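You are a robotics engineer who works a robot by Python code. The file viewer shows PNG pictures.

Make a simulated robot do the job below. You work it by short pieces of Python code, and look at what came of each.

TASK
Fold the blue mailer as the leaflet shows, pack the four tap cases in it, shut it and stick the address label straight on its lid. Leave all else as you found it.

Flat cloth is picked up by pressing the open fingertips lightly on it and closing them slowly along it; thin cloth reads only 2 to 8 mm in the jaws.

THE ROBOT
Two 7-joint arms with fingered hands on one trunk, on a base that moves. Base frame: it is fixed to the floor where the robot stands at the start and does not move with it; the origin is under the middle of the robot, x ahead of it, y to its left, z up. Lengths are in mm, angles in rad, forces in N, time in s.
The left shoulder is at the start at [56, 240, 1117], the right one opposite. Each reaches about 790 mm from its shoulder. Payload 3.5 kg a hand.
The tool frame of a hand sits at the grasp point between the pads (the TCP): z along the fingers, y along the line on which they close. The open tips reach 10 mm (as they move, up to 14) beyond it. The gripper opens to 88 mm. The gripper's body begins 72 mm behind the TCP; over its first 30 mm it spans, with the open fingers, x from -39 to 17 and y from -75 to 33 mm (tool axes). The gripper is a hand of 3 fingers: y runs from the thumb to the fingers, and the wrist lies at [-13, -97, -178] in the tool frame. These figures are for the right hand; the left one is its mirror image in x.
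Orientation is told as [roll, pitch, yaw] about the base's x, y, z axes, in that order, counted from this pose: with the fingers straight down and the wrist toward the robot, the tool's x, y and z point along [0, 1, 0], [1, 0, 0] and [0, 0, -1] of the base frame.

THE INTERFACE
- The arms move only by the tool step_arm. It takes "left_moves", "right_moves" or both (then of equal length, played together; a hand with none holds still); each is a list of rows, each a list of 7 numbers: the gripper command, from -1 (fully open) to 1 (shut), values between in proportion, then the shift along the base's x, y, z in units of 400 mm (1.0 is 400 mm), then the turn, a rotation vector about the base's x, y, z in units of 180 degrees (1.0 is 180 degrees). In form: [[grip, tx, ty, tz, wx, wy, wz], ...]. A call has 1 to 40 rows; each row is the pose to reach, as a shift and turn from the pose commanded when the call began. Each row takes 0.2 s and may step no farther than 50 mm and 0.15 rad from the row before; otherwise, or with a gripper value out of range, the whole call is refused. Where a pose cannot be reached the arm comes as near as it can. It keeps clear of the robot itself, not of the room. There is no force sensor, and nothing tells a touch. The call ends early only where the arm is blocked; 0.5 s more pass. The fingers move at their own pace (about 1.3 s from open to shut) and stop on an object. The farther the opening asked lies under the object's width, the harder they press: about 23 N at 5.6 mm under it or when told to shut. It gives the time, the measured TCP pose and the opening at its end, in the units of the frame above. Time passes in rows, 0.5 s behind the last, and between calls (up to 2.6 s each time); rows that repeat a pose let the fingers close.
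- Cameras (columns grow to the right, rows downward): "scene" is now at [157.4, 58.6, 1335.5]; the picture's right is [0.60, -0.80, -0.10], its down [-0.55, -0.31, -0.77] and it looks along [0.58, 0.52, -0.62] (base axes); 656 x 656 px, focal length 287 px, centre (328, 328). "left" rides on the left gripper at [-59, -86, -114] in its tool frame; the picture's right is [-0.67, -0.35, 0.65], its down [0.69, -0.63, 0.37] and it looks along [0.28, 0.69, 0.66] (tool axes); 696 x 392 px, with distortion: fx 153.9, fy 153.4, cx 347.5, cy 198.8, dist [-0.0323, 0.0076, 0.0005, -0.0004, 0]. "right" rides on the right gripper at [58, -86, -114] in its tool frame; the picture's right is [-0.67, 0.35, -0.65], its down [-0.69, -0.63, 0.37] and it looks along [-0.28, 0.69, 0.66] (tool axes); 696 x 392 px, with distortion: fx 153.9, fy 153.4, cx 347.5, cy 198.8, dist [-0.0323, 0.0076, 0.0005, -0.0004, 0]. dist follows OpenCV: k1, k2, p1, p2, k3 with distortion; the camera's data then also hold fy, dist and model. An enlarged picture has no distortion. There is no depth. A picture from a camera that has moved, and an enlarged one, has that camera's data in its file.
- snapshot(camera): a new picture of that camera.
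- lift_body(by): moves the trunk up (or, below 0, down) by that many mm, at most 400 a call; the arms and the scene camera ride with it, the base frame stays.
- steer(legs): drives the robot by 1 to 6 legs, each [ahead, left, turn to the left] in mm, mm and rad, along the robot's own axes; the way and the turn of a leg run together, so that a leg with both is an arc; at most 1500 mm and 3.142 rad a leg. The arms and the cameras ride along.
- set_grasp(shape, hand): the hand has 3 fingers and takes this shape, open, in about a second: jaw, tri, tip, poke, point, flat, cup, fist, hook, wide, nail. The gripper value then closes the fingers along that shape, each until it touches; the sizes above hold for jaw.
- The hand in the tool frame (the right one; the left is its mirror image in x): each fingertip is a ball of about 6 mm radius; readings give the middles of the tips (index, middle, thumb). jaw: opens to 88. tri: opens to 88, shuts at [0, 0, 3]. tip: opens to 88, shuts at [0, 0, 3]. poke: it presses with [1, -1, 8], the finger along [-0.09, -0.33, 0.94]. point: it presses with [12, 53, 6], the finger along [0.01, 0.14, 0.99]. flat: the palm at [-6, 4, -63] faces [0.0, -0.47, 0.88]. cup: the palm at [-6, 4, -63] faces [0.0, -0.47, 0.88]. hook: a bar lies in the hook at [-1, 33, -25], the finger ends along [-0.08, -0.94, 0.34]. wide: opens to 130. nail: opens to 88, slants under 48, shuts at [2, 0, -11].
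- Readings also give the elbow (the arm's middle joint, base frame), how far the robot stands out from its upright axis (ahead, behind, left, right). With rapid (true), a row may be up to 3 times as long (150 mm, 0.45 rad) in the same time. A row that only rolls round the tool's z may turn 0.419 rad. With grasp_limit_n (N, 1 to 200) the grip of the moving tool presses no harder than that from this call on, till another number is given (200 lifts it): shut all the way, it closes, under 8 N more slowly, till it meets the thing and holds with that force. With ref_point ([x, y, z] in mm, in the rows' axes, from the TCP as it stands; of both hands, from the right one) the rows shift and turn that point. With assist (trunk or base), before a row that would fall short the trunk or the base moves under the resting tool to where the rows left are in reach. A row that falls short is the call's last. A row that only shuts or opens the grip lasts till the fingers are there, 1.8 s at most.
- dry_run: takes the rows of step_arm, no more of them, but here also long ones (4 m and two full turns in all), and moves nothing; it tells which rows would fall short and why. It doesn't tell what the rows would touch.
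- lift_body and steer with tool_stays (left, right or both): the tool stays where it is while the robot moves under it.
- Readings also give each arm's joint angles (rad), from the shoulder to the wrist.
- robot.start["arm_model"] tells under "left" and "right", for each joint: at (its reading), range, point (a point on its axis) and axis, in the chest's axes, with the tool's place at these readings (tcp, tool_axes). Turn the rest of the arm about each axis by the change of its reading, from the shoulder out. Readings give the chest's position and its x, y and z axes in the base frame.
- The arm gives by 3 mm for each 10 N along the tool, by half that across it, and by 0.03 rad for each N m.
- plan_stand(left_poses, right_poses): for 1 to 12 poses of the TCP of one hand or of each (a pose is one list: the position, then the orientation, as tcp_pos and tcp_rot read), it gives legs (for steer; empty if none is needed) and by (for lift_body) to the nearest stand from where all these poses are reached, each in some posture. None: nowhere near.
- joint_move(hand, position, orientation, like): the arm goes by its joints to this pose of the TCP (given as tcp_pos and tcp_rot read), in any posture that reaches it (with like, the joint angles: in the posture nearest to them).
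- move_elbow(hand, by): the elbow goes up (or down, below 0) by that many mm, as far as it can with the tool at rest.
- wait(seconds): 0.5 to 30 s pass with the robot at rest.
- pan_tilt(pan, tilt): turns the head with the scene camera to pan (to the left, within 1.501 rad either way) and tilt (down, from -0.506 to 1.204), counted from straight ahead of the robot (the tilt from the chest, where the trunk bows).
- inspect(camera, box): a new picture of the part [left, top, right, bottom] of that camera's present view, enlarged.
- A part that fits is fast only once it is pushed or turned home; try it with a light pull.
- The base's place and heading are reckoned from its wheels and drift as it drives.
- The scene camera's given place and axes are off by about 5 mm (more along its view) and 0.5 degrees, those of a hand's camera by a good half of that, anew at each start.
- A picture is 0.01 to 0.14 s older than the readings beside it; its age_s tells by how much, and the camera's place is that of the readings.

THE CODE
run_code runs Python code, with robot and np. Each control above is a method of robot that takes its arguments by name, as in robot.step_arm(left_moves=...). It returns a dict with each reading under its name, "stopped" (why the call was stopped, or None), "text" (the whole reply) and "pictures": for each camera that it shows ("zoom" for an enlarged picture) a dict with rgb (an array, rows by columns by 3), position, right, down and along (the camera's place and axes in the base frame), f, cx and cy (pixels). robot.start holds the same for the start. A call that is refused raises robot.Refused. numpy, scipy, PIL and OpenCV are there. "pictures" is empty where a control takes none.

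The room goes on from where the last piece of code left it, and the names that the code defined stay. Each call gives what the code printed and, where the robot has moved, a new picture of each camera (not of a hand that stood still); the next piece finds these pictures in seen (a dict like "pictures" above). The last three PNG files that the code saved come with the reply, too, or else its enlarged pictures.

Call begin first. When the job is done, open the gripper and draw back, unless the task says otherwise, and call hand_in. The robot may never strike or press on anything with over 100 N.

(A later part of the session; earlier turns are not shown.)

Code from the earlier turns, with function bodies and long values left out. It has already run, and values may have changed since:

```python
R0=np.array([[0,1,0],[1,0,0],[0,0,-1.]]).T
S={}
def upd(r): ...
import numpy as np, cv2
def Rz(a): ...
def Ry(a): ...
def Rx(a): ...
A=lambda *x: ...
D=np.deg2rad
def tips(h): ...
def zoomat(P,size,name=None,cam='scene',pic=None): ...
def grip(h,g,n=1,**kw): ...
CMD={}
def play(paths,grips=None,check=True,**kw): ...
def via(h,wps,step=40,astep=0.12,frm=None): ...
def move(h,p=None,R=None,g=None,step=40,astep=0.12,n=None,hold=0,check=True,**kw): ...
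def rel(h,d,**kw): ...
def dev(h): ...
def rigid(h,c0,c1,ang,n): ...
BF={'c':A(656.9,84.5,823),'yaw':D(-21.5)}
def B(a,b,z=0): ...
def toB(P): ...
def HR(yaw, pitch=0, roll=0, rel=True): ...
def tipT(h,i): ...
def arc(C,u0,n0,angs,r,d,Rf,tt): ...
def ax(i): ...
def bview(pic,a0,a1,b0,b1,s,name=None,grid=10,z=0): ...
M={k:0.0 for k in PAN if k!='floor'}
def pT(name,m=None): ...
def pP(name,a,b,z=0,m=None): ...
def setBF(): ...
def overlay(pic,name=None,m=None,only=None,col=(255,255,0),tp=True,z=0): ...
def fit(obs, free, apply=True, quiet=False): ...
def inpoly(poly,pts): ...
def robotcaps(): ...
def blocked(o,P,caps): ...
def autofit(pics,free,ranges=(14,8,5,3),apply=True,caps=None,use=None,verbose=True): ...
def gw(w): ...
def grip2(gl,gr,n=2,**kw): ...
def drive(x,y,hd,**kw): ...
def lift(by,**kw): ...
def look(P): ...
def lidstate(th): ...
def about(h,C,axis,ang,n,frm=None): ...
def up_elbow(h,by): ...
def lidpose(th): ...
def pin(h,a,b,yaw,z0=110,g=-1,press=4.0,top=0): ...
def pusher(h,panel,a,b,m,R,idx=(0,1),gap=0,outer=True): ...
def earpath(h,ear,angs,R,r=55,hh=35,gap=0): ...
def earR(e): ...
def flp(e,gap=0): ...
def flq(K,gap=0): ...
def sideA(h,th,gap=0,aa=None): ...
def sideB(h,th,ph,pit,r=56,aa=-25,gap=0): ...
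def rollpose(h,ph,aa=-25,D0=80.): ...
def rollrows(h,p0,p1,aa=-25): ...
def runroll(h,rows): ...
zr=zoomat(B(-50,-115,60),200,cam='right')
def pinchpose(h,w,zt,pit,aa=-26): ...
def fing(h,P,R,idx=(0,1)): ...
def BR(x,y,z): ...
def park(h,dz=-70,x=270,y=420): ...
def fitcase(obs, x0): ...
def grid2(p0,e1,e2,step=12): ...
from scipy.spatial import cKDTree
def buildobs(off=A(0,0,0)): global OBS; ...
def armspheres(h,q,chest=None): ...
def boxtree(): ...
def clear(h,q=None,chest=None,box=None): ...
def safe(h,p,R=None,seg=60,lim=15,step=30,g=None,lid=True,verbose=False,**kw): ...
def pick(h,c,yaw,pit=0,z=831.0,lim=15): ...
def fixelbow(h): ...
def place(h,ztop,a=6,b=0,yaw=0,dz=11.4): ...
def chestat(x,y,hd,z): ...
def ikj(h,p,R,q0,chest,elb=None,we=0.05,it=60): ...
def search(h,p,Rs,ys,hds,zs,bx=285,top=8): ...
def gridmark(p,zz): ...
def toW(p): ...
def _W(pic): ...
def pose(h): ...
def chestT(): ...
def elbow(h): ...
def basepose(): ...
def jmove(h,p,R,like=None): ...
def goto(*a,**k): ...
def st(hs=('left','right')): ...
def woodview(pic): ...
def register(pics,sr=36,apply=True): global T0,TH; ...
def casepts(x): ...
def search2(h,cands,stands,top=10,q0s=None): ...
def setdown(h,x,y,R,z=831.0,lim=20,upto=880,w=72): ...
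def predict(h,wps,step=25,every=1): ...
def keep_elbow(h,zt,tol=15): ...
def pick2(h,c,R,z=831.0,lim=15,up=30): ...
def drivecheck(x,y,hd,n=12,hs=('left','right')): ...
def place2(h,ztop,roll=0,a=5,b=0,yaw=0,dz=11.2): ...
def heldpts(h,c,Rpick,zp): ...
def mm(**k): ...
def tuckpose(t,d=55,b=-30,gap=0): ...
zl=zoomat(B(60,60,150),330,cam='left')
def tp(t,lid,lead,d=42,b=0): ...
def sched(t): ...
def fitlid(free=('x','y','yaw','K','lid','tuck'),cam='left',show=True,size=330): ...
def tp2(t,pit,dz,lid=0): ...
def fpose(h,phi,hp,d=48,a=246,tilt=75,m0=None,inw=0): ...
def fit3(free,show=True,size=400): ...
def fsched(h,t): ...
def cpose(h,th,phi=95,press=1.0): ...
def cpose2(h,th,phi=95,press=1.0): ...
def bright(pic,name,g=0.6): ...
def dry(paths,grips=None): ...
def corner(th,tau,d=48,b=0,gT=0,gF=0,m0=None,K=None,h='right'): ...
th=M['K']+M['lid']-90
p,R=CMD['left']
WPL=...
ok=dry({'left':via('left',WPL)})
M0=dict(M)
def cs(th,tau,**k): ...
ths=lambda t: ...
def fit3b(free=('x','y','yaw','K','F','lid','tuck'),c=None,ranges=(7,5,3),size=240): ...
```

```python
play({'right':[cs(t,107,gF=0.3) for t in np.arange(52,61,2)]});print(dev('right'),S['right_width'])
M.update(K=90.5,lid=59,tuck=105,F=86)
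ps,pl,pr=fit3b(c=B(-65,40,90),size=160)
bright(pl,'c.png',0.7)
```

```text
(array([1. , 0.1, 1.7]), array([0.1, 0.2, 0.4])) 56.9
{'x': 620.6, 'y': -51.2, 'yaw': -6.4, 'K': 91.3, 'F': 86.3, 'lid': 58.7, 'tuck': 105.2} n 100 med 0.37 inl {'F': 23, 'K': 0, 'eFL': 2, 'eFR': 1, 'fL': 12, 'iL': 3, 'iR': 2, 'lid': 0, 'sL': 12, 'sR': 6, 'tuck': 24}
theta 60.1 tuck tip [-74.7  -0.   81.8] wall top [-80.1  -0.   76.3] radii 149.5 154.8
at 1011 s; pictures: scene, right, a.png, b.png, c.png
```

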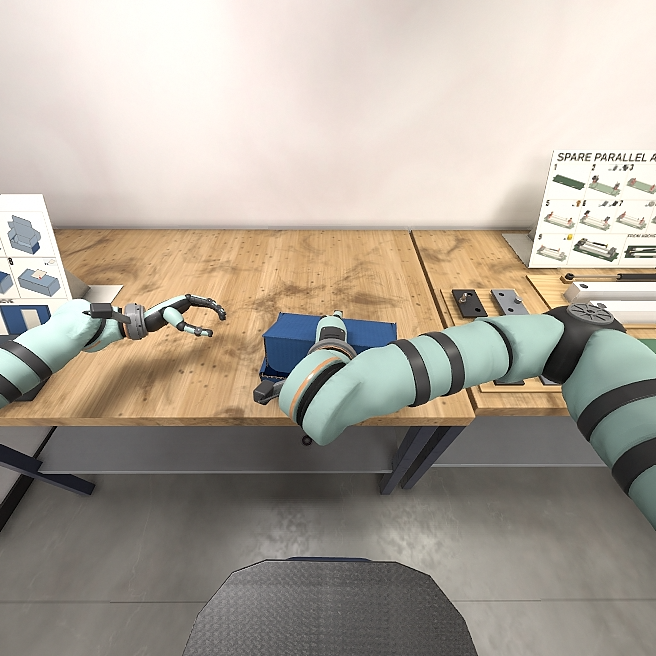

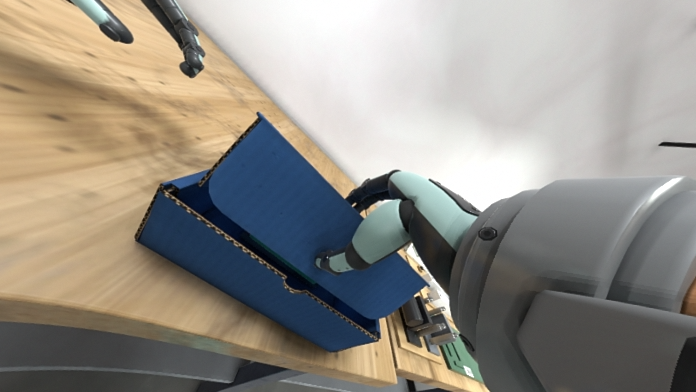

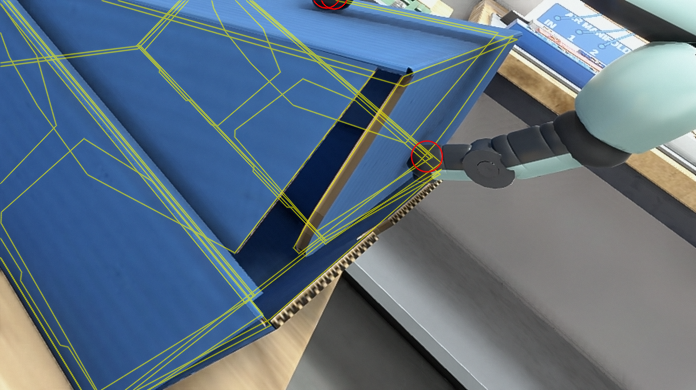

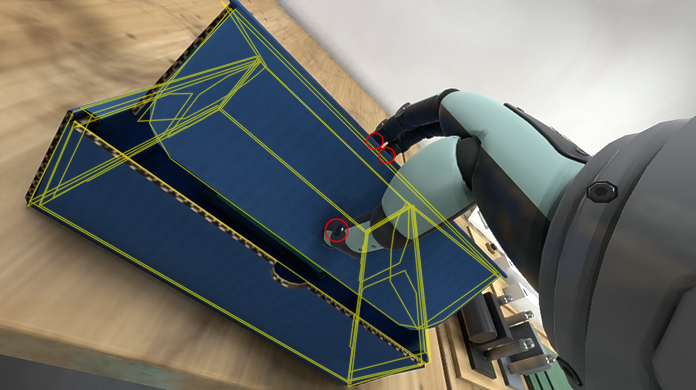

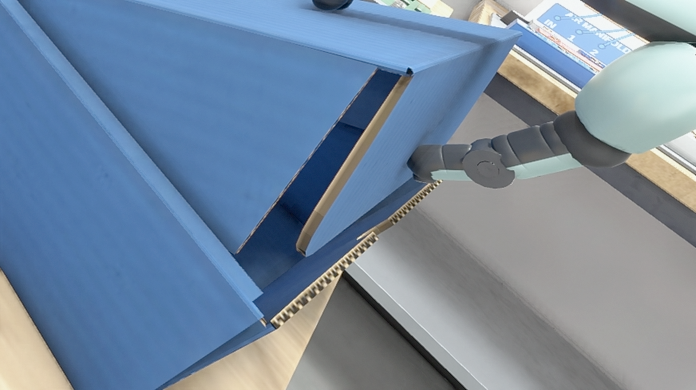

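```python
play({'right':[cs(t,106,gF=0.3) for t in (62,64,66,67.5)]});print(dev('right'),toB(tips('right')).round(1))
p,R=CMD['right'];C=p+R@((tipT('right',0)+tipT('right',1))/2)
play({'right':about('right',C,ax(1),24,8)});print(dev('right'),toB(tips('right')).round(1))
M.update(lid=66,tuck=98)
ps,pl,pr=fit3b(c=B(-65,40,90),size=160)
bright(pl,'a.png',0.7);bright(pr,'b.png',0.7)
```

```text
(array([0.5, 1.1, 1. ]), array([0.4, 0.2, 0.3])) [[-17.1   6.6 124.5]
 [-16.5  -8.  123. ]
 [-77.2   2.1  86.6]]
(array([ 0.4, -0.9,  0.4]), array([ 0. , -0.1,  0.2])) [[-16.7   4.6 124.1]
 [-15.5  -9.4 124.4]
 [-85.6  -0.2 113. ]]
{'x': 619.8, 'y': -51.0, 'yaw': -6.5, 'K': 90.0, 'F': 86.7, 'lid': 66.3, 'tuck': 104.3} n 85 med 0.24 inl {'F': 20, 'K': 2, 'eFL': 2, 'fL': 5, 'iL': 2, 'lid': 3, 'sL': 16, 'sR': 5, 'tuck': 20}
theta 66.3 tuck tip [-73.6  -0.   65.7] wall top [-79.5   0.   76.4] radii 150.6 156.1
at 1015 s; pictures: scene, right, c.png, a.png, b.png
```

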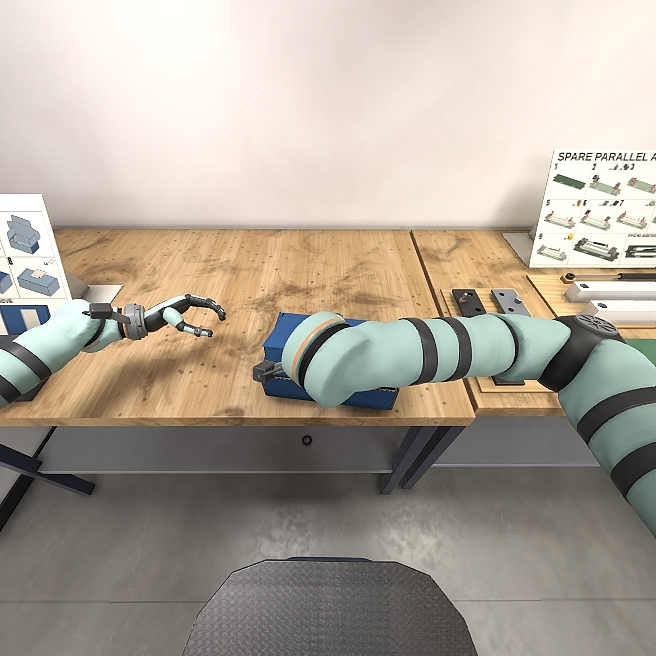

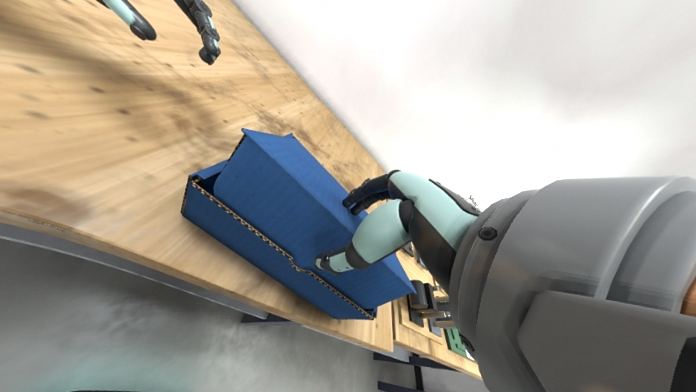

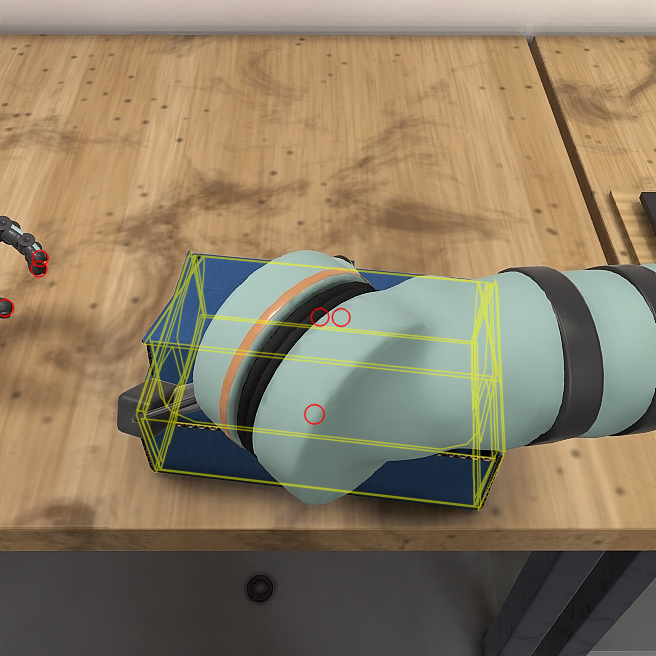

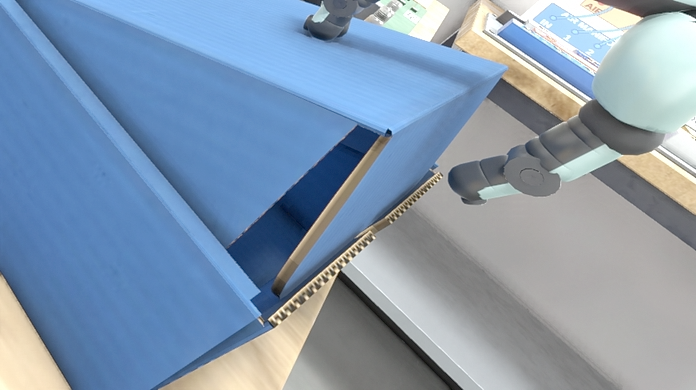

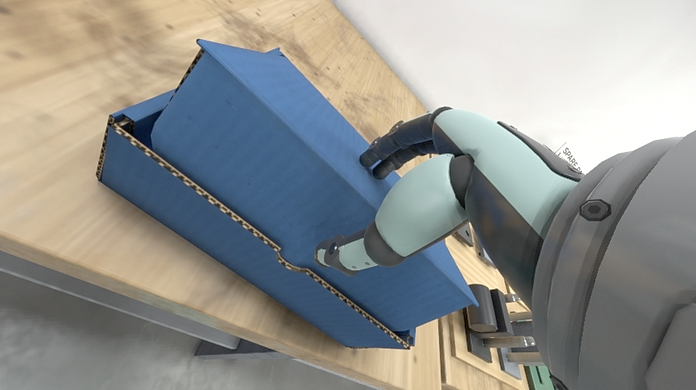

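```python
Rl,tl=pT('lid');C=np.mean(tips('right')[:2],0);print('finger in lid coords',(Rl.T@(C-tl)).round(1))
aF=(Rl.T@(C-tl))[0]
def lp(th,a=None,pit=6,b=-2,gap=0):
    m=dict(M0);m.update(x=M['x'],y=M['y'],yaw=M['yaw'],K=90,lid=th);return pusher('right','lid',a or aF,b,m,HR(0,pit,0),gap=gap)
print(CMD['right'][0].round(1),lp(67.5,pit=-7)[0].round(1))
play({'right':[lp(t,pit=np.interp(t,[68,80],[-6,4])) for t in np.arange(69,82,2)]});print(dev('right'),toB(tips('right')).round(1))
M.update(lid=79,tuck=95)
ps,pl,pr=fit3b(free=('x','y','yaw','K','F','lid'),c=B(-45,40,90),size=200)
bright(pl,'a.png',0.7);bright(pr,'b.png',0.7)
```

```text
finger in lid coords [257.6  -2.5  -8.3]
[569.  -44.9 944.4] [568.8 -45.  945.1]
(array([2.1, 0.1, 1.2]), array([ 0.4, -0.1,  0.1])) [[-22.9   5.4 101.2]
 [-22.9  -9.4 101.6]
 [-92.5   0.7 106.3]]
{'x': 619.7, 'y': -50.2, 'yaw': -6.7, 'K': 95.7, 'F': 86.2, 'lid': 74.5} n 115 med 0.47 inl {'F': 32, 'K': 0, 'eKL': 3, 'fL': 2, 'iL': 4, 'lid': 1, 'sL': 24, 'sR': 12, 'tuck': 24}
theta 80.2 tuck tip [-86.1   0.   29.8] wall top [-80.3  -0.   76.3] radii 161.7 149.1
at 1017 s; pictures: scene, right, c.png, a.png, b.png
```

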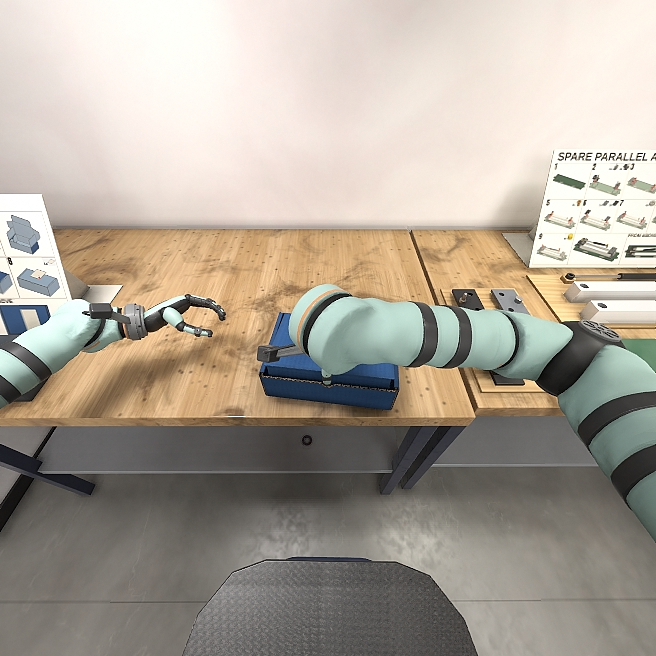

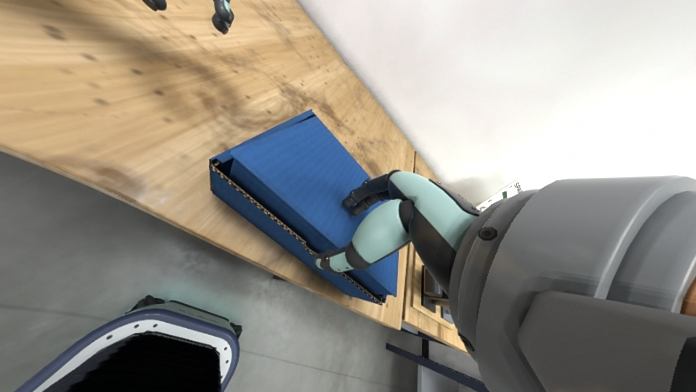

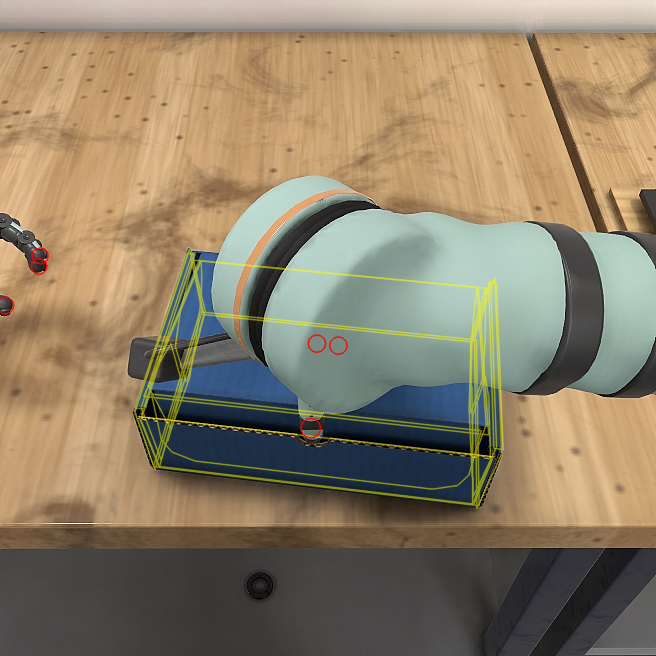

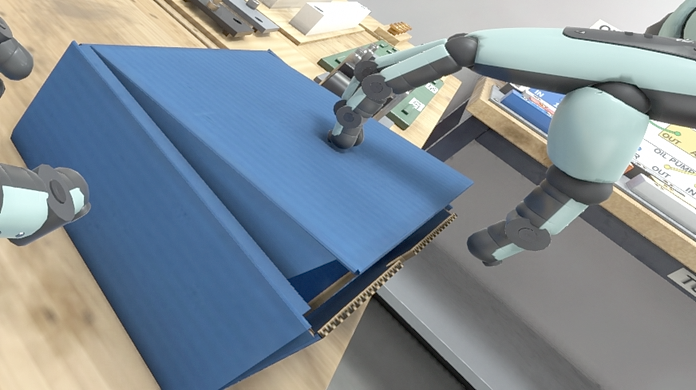

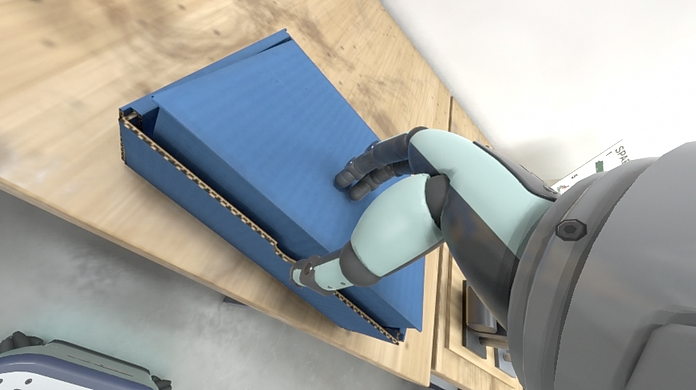

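```python
M.update(K=89,lid=81)
play({'right':[lp(t,pit=5) for t in (83,85,87,88.5,90,91)]});print(dev('right'),toB(tips('right')).round(1),S['right_width'])
M.update(lid=91,tuck=92)
pl=zoomat(B(-25,40,80),200,cam='left');pr=zoomat(B(-30,0,80),420,cam='right')
bright(pl,'a.png',0.7);bright(pr,'b.png',0.7);overlay(pl,'c.png',only=['lid','F','sL','K'])
```

```text
(array([ 1. , -0.9,  0.9]), array([ 0.1, -0.1,  0.3])) [[-25.7   4.8  83. ]
 [-26.4  -9.1  82. ]
 [-95.2  -0.2  89.2]] 57.6
at 1019 s; pictures: scene, right, a.png, b.png, c.png
```

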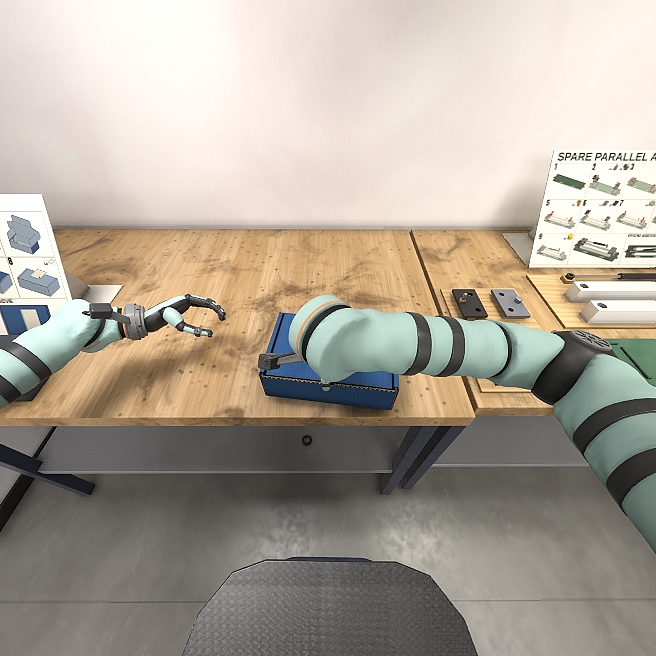

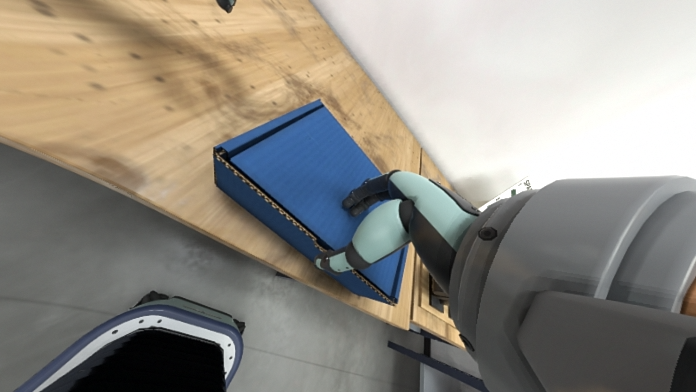

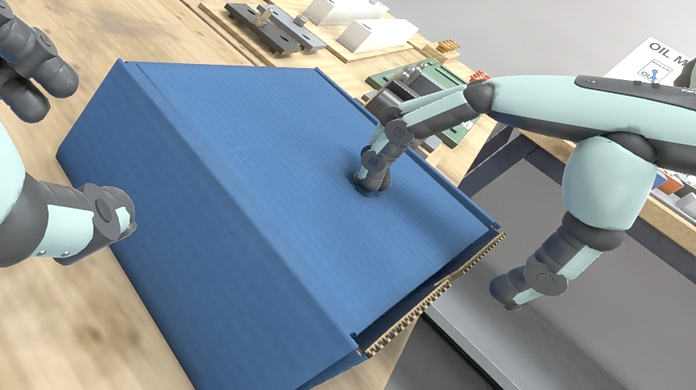

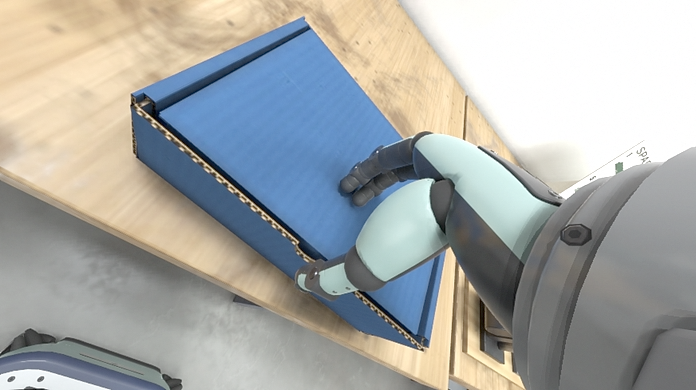

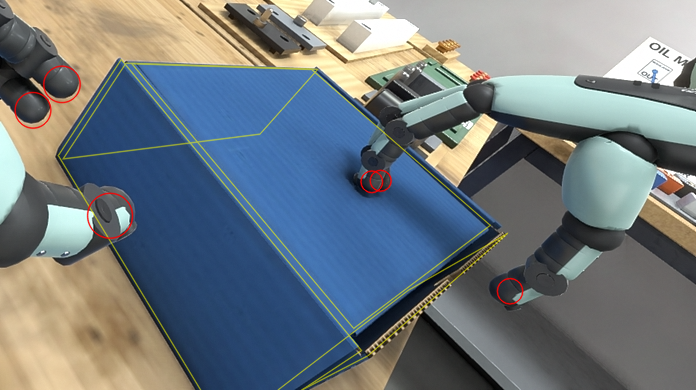

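```python
rel('right',[0,0,-2.5],step=1.3,check=False);print(dev('right'),toB(tips('right')).round(1))
upd(robot.wait(seconds=3))
pl=zoomat(B(-25,40,80),200,cam='left');bright(pl,'a.png',0.7)
rel('right',[0,0,8],step=2,check=False);rel('right',[0,0,22],step=5)
pl=zoomat(B(-25,40,80),200,cam='left');pr=zoomat(B(-30,0,80),420,cam='right')
bright(pl,'b.png',0.7);bright(pr,'c.png',0.7)
```

```text
(array([ 1.4, -0.2,  1. ]), array([ 0.1, -0.4,  0.3])) [[-25.4   5.5  80.7]
 [-25.9  -8.4  80.3]
 [-94.9   0.6  86.7]]
at 1025 s; pictures: scene, right, a.png, b.png, c.png
```

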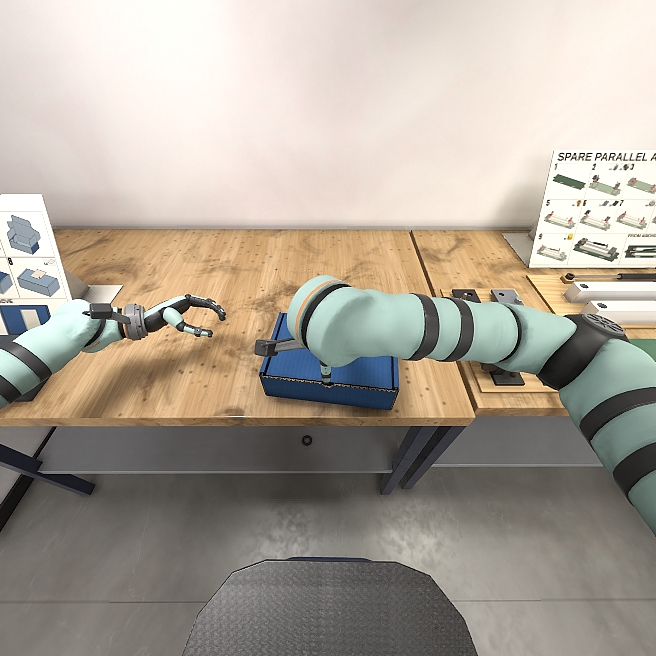

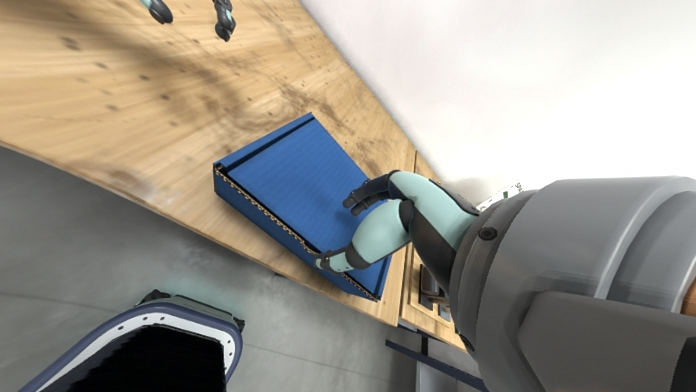

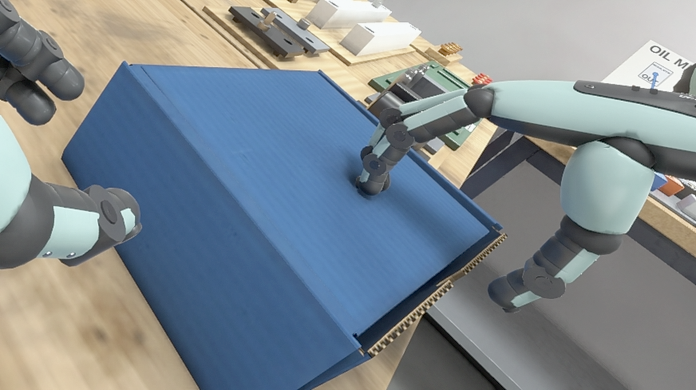

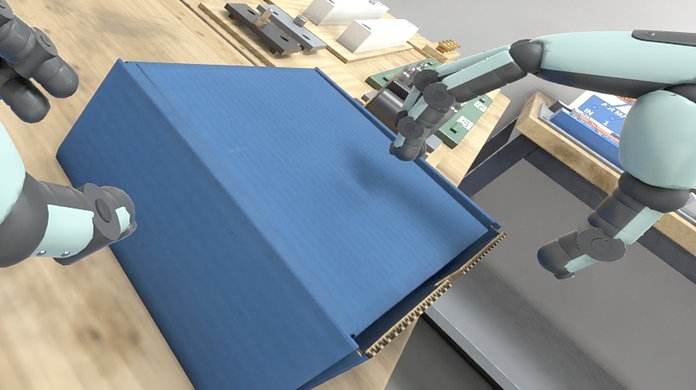

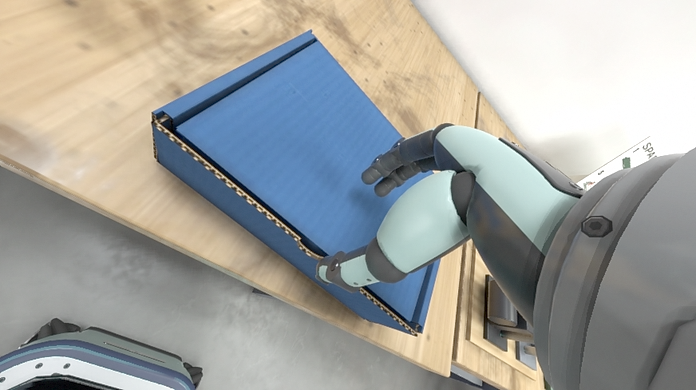

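```python
rel('right',[0,0,40],step=20)
safe('right',A(610,-270,1000),HR(0,0,50),lim=10,lid=False)
M.update(K=89,lid=92,tuck=92,fL=89,fR=89)
pl=zoomat(B(0,40,60),260,cam='left');pr=zoomat(B(0,-40,60),330,cam='right');ps=zoomat(B(0,0,60),190)
autofit([ps,pl,pr],['x','y','yaw','F','K','lid','sL','sR'],(6,4,3),use=['F','K','sL','sR','lid','floor'])
bright(ps,'a.png',0.7);bright(pr,'b.png',0.7);overlay(ps,'c.png',only=['lid','F','sL','sR','K']);st()
```

```text
right at [ 610. -271.  999.] min clearance (102, 'neighbour', 'upper') elbow [ 277. -520.  959.]
{'x': 619.0, 'y': -50.4, 'yaw': -6.6, 'F': 87.1, 'K': 88.0, 'lid': 91.4, 'sL': 89.1, 'sR': 90.4} n 105 med 0.21 inl {'F': 28, 'K': 6, 'lid': 2, 'sL': 26, 'sR': 27}
left [649.8 173.1 930.8] [-72.2  -0.2 -14.7] w 32.3 jaw elb [ 321.  437. 1029.] q [ 0.68  1.14 -0.64  1.47  2.85 -0.93  0.09]
right [ 609.8 -270.9  999. ] [50.   0.  -6.9] w 58.2 jaw elb [ 277. -520.  959.] q [ 0.4   0.91  0.06  2.13  1.57 -1.32  1.4 ]
stopped None t 1030.6 base [114. -49.] -0.2 chest [ 135.  -51. 1135.]
at 1031 s; pictures: scene, right, a.png, b.png, c.png
```

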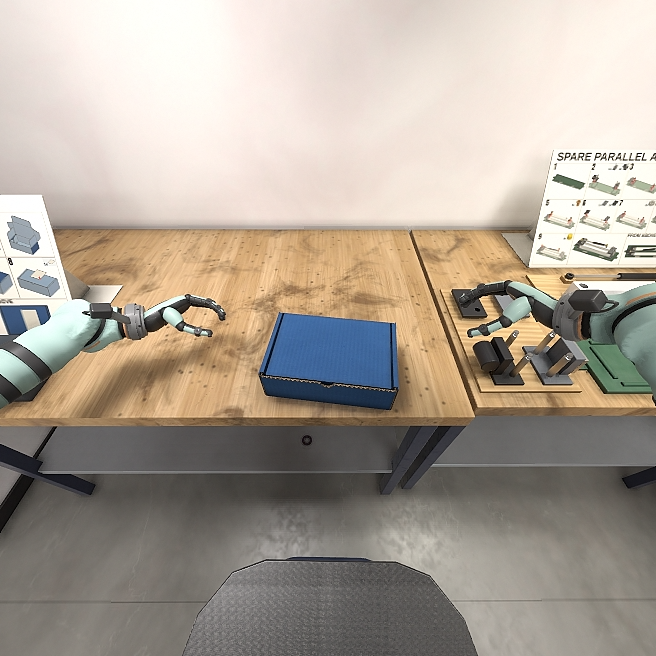

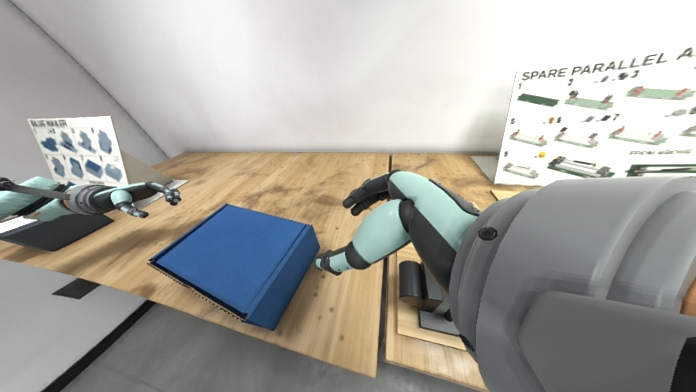

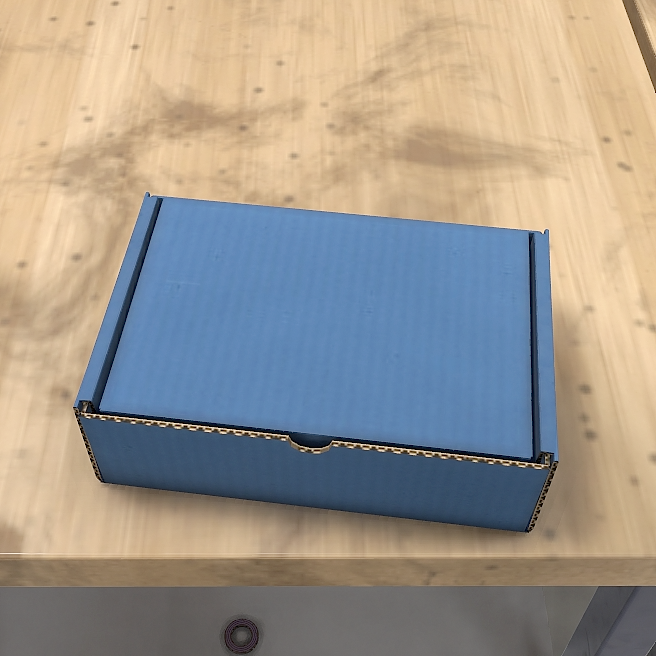

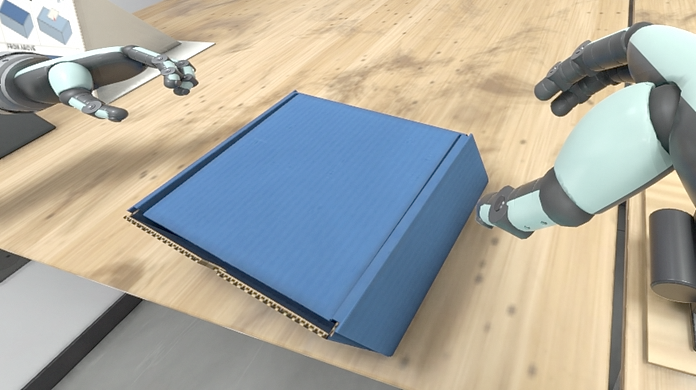

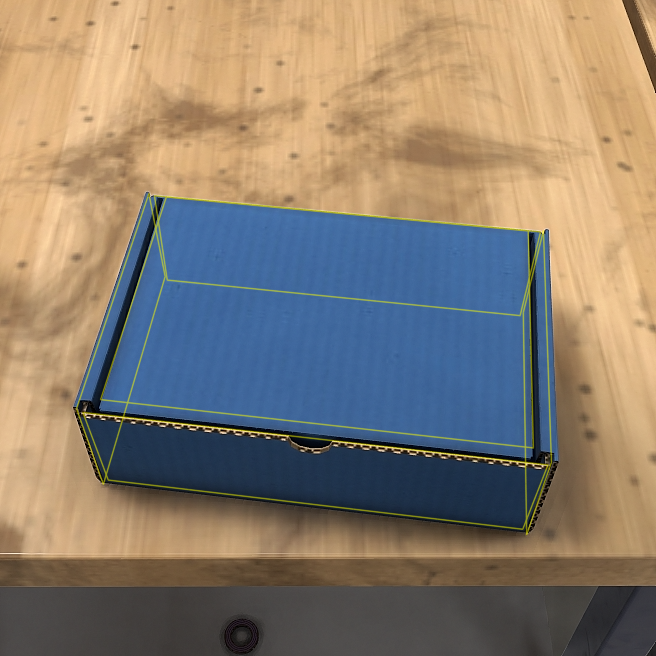

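```python
M.update(K=90,lid=92.5,F=86.3,sR=89);setBF()
def boxtree():
    return cKDTree(np.array([B(a,b,z) for a in np.linspace(-80,80,12) for b in np.linspace(-123,123,16) for z in(40,80)]))
Rp=HR(0,-26,0)
def thumbat(a,b,z,R): return B(a,b,z)-R@tipT('right',2),R
p0,_=thumbat(-100,-55,62,Rp)
predict('right',[(p0+A(0,-40,70),Rp),(p0,Rp)])
safe('right',p0+A(0,-40,70),Rp,lim=10);keep_elbow('right',1020,40)
safe('right',p0+A(0,0,25),Rp,lim=3);move('right',p0,Rp,step=8)
print(toB(tips('right')).round(1))
move('right',p0+24*ax(0),Rp,step=3);print(dev('right'))
pl=zoomat(B(-60,60,70),110,cam='left');bright(pl,'a.png',0.7)
move('right',p0+12*ax(0),Rp,step=4)
pl=zoomat(B(-60,60,70),110,cam='left');bright(pl,'b.png',0.7)
M['x']+=5;M['yaw']+=3
ps=zoomat(B(0,0,60),190);pl=zoomat(B(0,40,60),260,cam='left');autofit([ps,pl],['x','y','yaw','F'],(10,6,4,3),use=['F','K','sL','sR','floor']);overlay(ps,'c.png',only=['lid','F','sL','sR','K'])
```

```text
[ 545. -137.  973.] worst (57, 'lid', 'thumb') end (57, 'lid', 'thumb') err 0.0 [ 0.77  0.36 -0.77  2.44  0.89 -2.77  2.13] [ 376. -350.  905.] margin 0.07
[545. -97. 903.] worst (22, 'lid', 'fing') end (22, 'lid', 'fing') err 0.0 [ 0.82  0.41 -1.07  2.27  0.68 -2.55  2.27] [ 385. -358.  915.] margin 0.24
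right at [ 544. -136.  973.] min clearance (61, 'lid', 'thumb') elbow [ 383. -358.  913.]
right elbow [ 388. -362.  919.] None (array([-0. ,  0.5, -0.2]), array([ 0.3, -0. ,  0. ]))
   elbow [ 388. -362.  919.] (60, 'lid', 'thumb') [ 0.81  0.42 -0.8   2.46  1.05 -2.87  2.31]
right at [545. -97. 926.] min clearance (30, 'lid', 'thumb') elbow [ 387. -348.  916.]
[[-34.9 -49.9  91.5]
 [-34.6 -64.8  92.5]
 [-99.2 -55.6  61.5]]
(array([ 1.3, -0.8, -0.6]), array([0.1, 0.2, 0.3]))
{'x': 628.1, 'y': -50.4, 'yaw': -4.4, 'F': 86.6} n 58 med 0.48 inl {'F': 16, 'K': 3, 'sL': 19, 'sR': 8}
at 1041 s; pictures: scene, right, a.png, b.png, c.png
```

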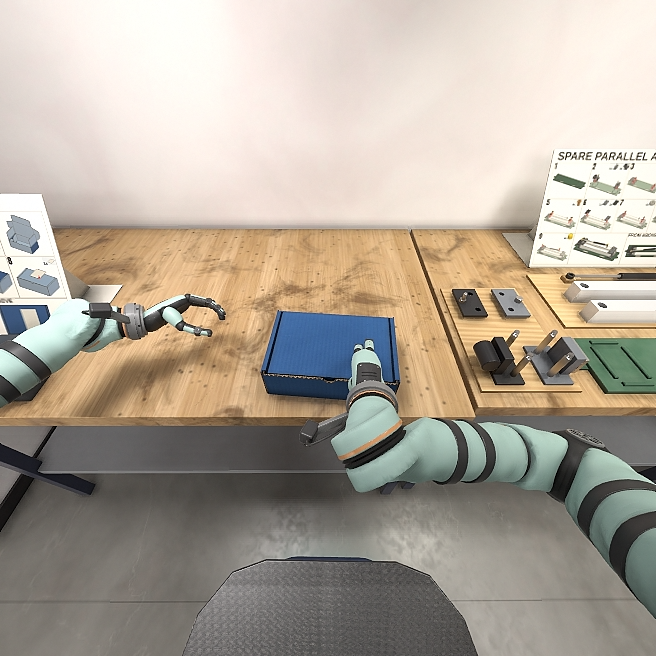

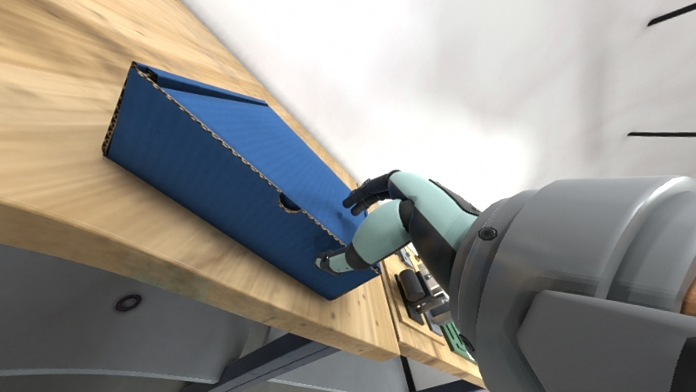

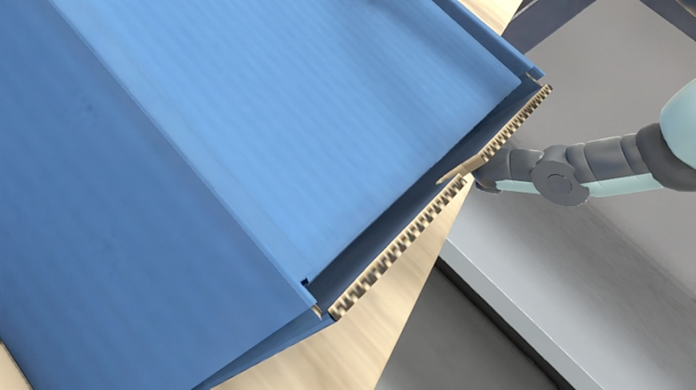

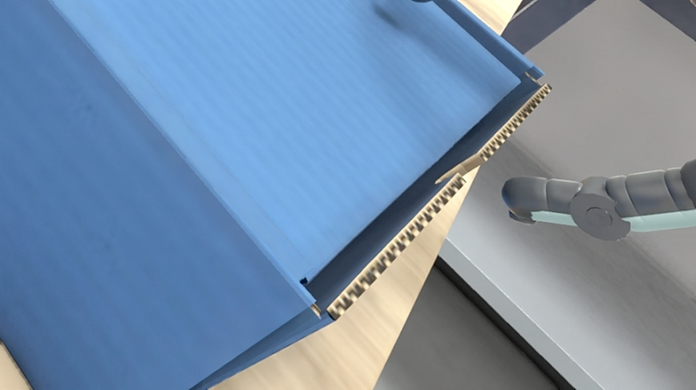

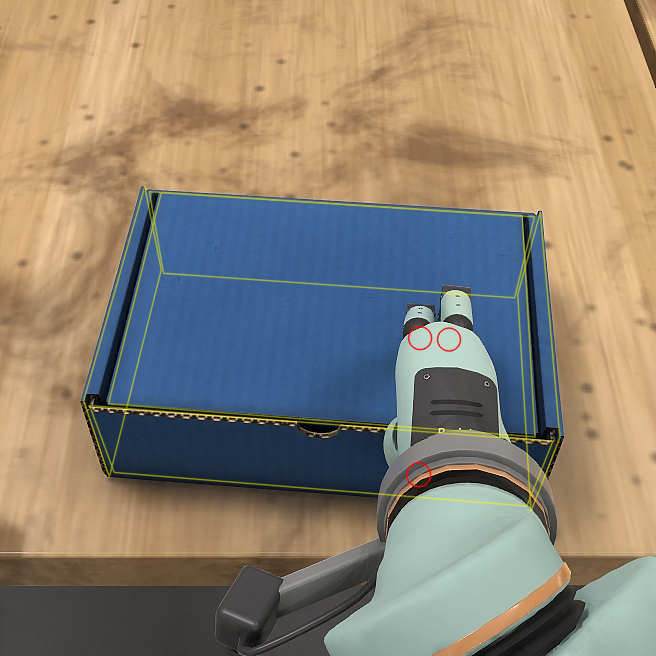

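```python
grip('left',gw(80),4)
def HRr(yaw,pitch,roll): return Rz(D(yaw)+BF['yaw'])@Rx(D(roll))@Ry(D(pitch))@R0
Rb=HRr(0,22,-30)
pb,_=fing('left',B(79.3+6+6,-20,63),Rb)
print([toB(pb+Rb@tipT('left',i)).round() for i in range(3)])
Rp=HR(0,-26,0);p0,_=thumbat(-97,-24,64,Rp)
move('right',p0,Rp,step=12)
predict('left',[(A(670,120,990),Rb),(pb+A(0,0,50),Rb),(pb,Rb)])
safe('left',A(670,120,990),Rb,lim=15);safe('left',pb+A(0,0,50),Rb,lim=10);keep_elbow('left',1060,40)
move('left',pb,Rb,step=10);d0=dev('left')[0]
move('left',pb-6*ax(0)-d0,Rb,step=3);print(dev('left'),toB(tips('left')).round(1),toB(tips('right')).round(1))
pr=zoomat(B(-70,100,75),150,cam='right');bright(pr,'a.png',0.7);ps0=zoomat(B(0,0,60),190)
```

```text
[array([ 90., -26.,  67.]), array([ 93., -14.,  59.]), array([ 9., -4., 94.])]
[670. 120. 990.] worst (80, 'lid', 'fing') end (82, 'lid', 'fing') err 0.0 [ 1.46  1.17 -1.18  1.53  2.26 -1.24  0.94] [ 416.  391. 1158.] margin 0.6
[680. -67. 954.] worst (39, 'lid', 'fing') end (39, 'lid', 'fing') err 0.0 [ 1.59  0.71 -1.3   1.38  1.98 -1.1   1.25] [ 486.  270. 1140.] margin 0.88
[680. -67. 904.] worst (12, 'lid', 'fing') end (12, 'lid', 'fing') err 0.0 [ 1.51  0.67 -1.33  1.35  1.9  -1.01  1.2 ] [ 485.  266. 1111.] margin 0.97
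left at [668. 119. 992.] min clearance (81, 'lid', 'fing') elbow [ 411.  390. 1148.]
left at [678. -67. 953.] min clearance (41, 'lid', 'fing') elbow [ 482.  271. 1130.]
left elbow [ 475.  258. 1062.] None (array([-0.9, -0.3,  0.7]), array([-0.3, -0.1, -0.1]))
   elbow [ 475.  258. 1062.] (42, 'lid', 'fing') [ 1.33  0.57 -0.84  1.39  1.76 -1.48  1.37]
(array([-0.7, -0.3,  1.5]), array([-0.3, -0.2,  0. ])) [[ 84.6 -26.2  67.1]
 [ 87.  -13.6  59.7]
 [  3.   -3.5  94. ]] [[-32.5 -21.1  93.2]
 [-32.3 -36.   94.2]
 [-95.7 -26.   64.2]]
at 1055 s; pictures: scene, right, left, a.png
```

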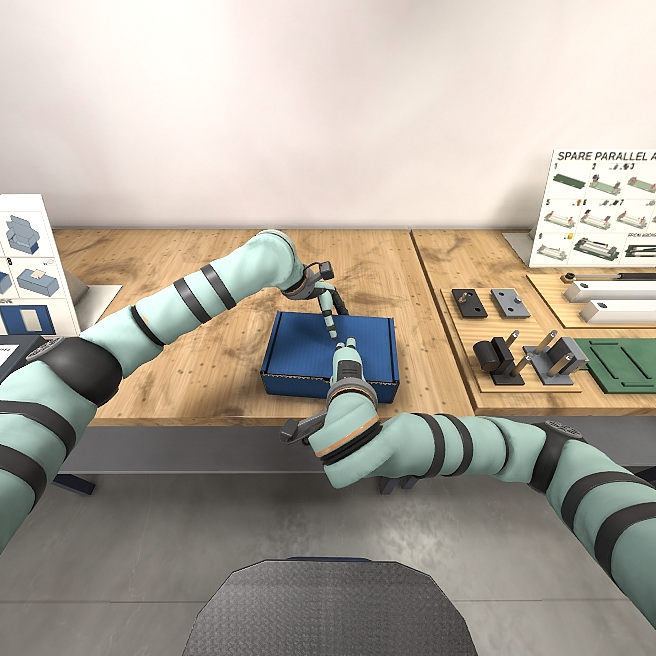

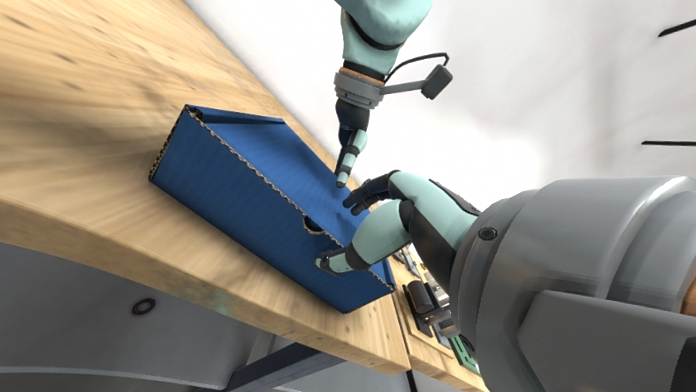

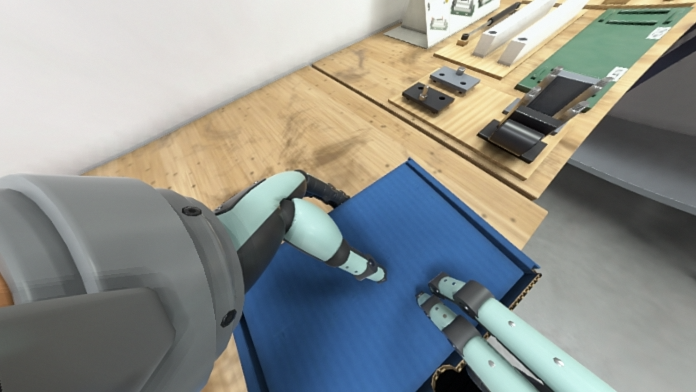

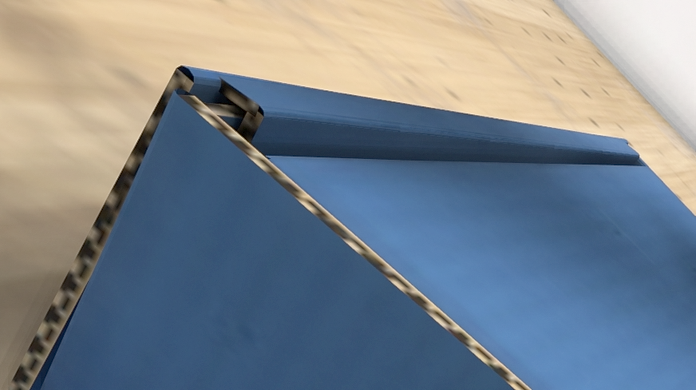

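```python
p1,_=thumbat(-82.0,-24,64,Rp)
move('right',p1,Rp,step=2.5);print(dev('left'),dev('right'),toB(tips('left')).round(1),toB(tips('right')).round(1))
pr=zoomat(B(-70,100,75),150,cam='right');bright(pr,'a.png',0.7)
move('right',p0,Rp,step=3)
pr=zoomat(B(-70,100,75),150,cam='right');bright(pr,'b.png',0.7)
ps=zoomat(B(0,0,60),190);bright(ps,'c.png',0.7)
```

```text
(array([-0.9, -0.3,  1.5]), array([-0.3, -0.2,  0. ])) (array([ 0.7, -1.8, -0.3]), array([-0. ,  0.3, -0.2])) [[ 88.2 -25.3  67.2]
 [ 86.8 -13.6  59.7]
 [  2.7  -3.6  94. ]] [[-18.  -20.8  92.8]
 [-17.8 -35.7  93.8]
 [-84.2 -24.5  62. ]]
at 1059 s; pictures: scene, a.png, b.png, c.png
```

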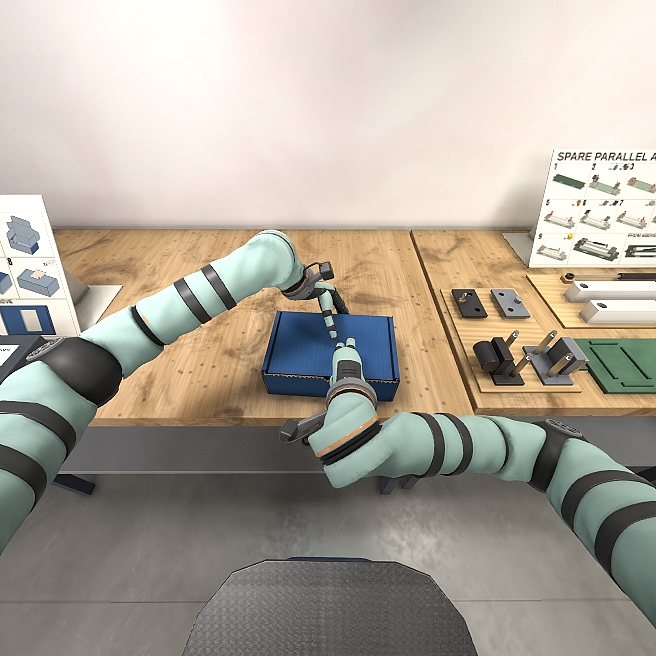

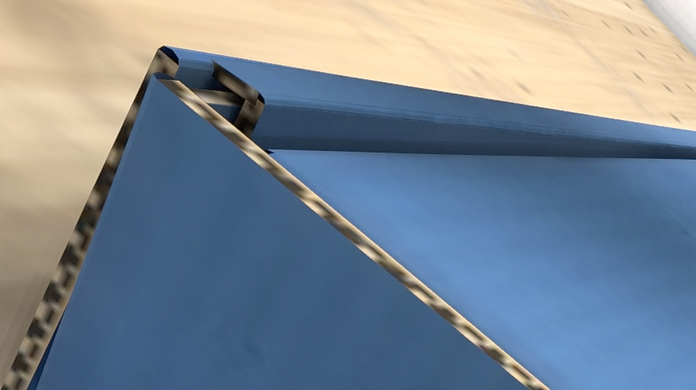

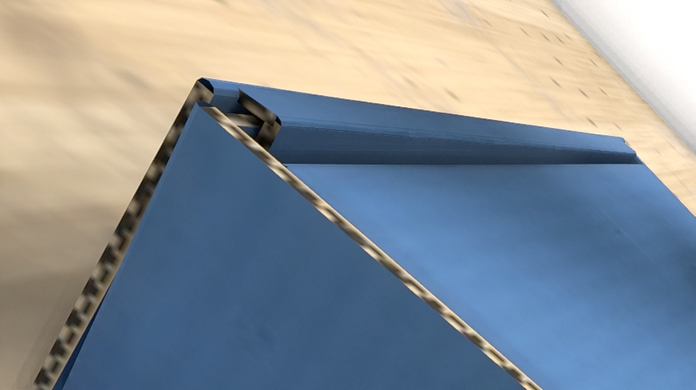

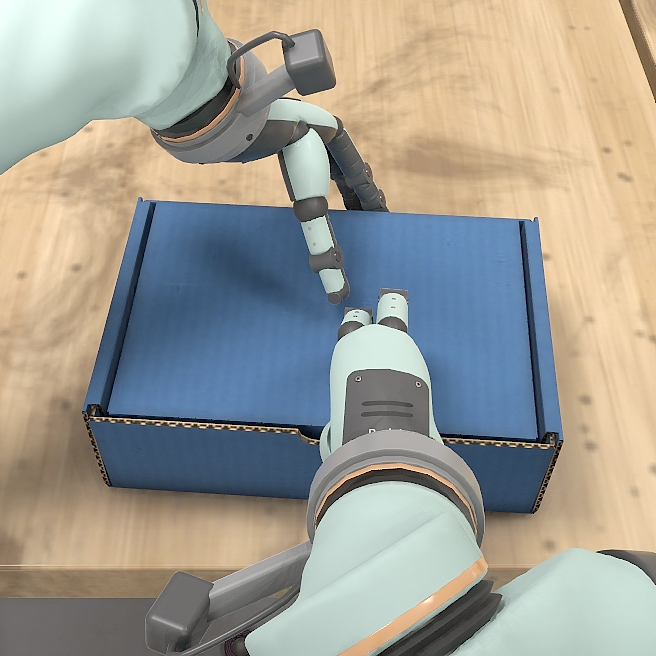

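```python
move('left',CMD['left'][0]+6*ax(0),step=4);rel('left',[0,0,55],step=15)
safe('left',A(650,160,985),HR(0,0,-45),lim=10)
safe('left',A(640,150,905),HR(-6,0,-72),lim=15)
rel('right',[0,0,60],step=20);safe('right',A(600,-200,990),HR(0,-5,30),lim=10);safe('right',A(635,-250,915),HR(6,0,72),lim=15)
M['x']+=2
pl=zoomat(B(-20,110,45),300,cam='left');pr=zoomat(B(-20,-110,45),300,cam='right');ps=zoomat(B(0,0,60),190)
autofit([ps,pl,pr],['x','y','yaw','F','sL','sR'],(6,4,3),use=['F','sL','sR','floor'])
zl=zoomat(B(-76,120,45),140,cam='left');zr=zoomat(B(-76,-120,45),140,cam='right')
bright(zl,'a.png',0.6);overlay(zl,'b.png',only=['F','sL','lid']);bright(zr,'c.png',0.6);st()
```

```text
left at [650. 160. 987.] min clearance (54, 'lid', 'fing') elbow [ 319.  443. 1035.]
left at [639. 150. 906.] min clearance (71, 'lid', 'fing') elbow [291. 390. 927.]
right at [ 601. -201.  990.] min clearance (58, 'lid', 'thumb') elbow [ 343. -489.  970.]
predicted (8, 'neighbour', 'wrist') now (30, 'neighbour', 'wrist') at [ 631. -244.  924.]
Traceback (most recent call last):
  File "code167", line 4, in <module>
    rel('right',[0,0,60],step=20);safe('right',A(600,-200,990),HR(0,-5,30),lim=10);safe('right',A(635,-250,915),HR(6,0,72),lim=15)
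                                                                                   ~~~~^^^^^^^^^^^^^^^^^^^^^^^^^^^^^^^^^^^^^^^^^^^
  File "code86", line 39, in safe
    if c[0]<lim and c[0]<c0[0]: print('predicted',c,'now',c0,'at',pp.round());raise RuntimeError('clearance')
                                                                              ^^^^^^^^^^^^^^^^^^^^^^^^^^^^^^^
RuntimeError: clearance
at 1074 s; pictures: scene, right, left
```

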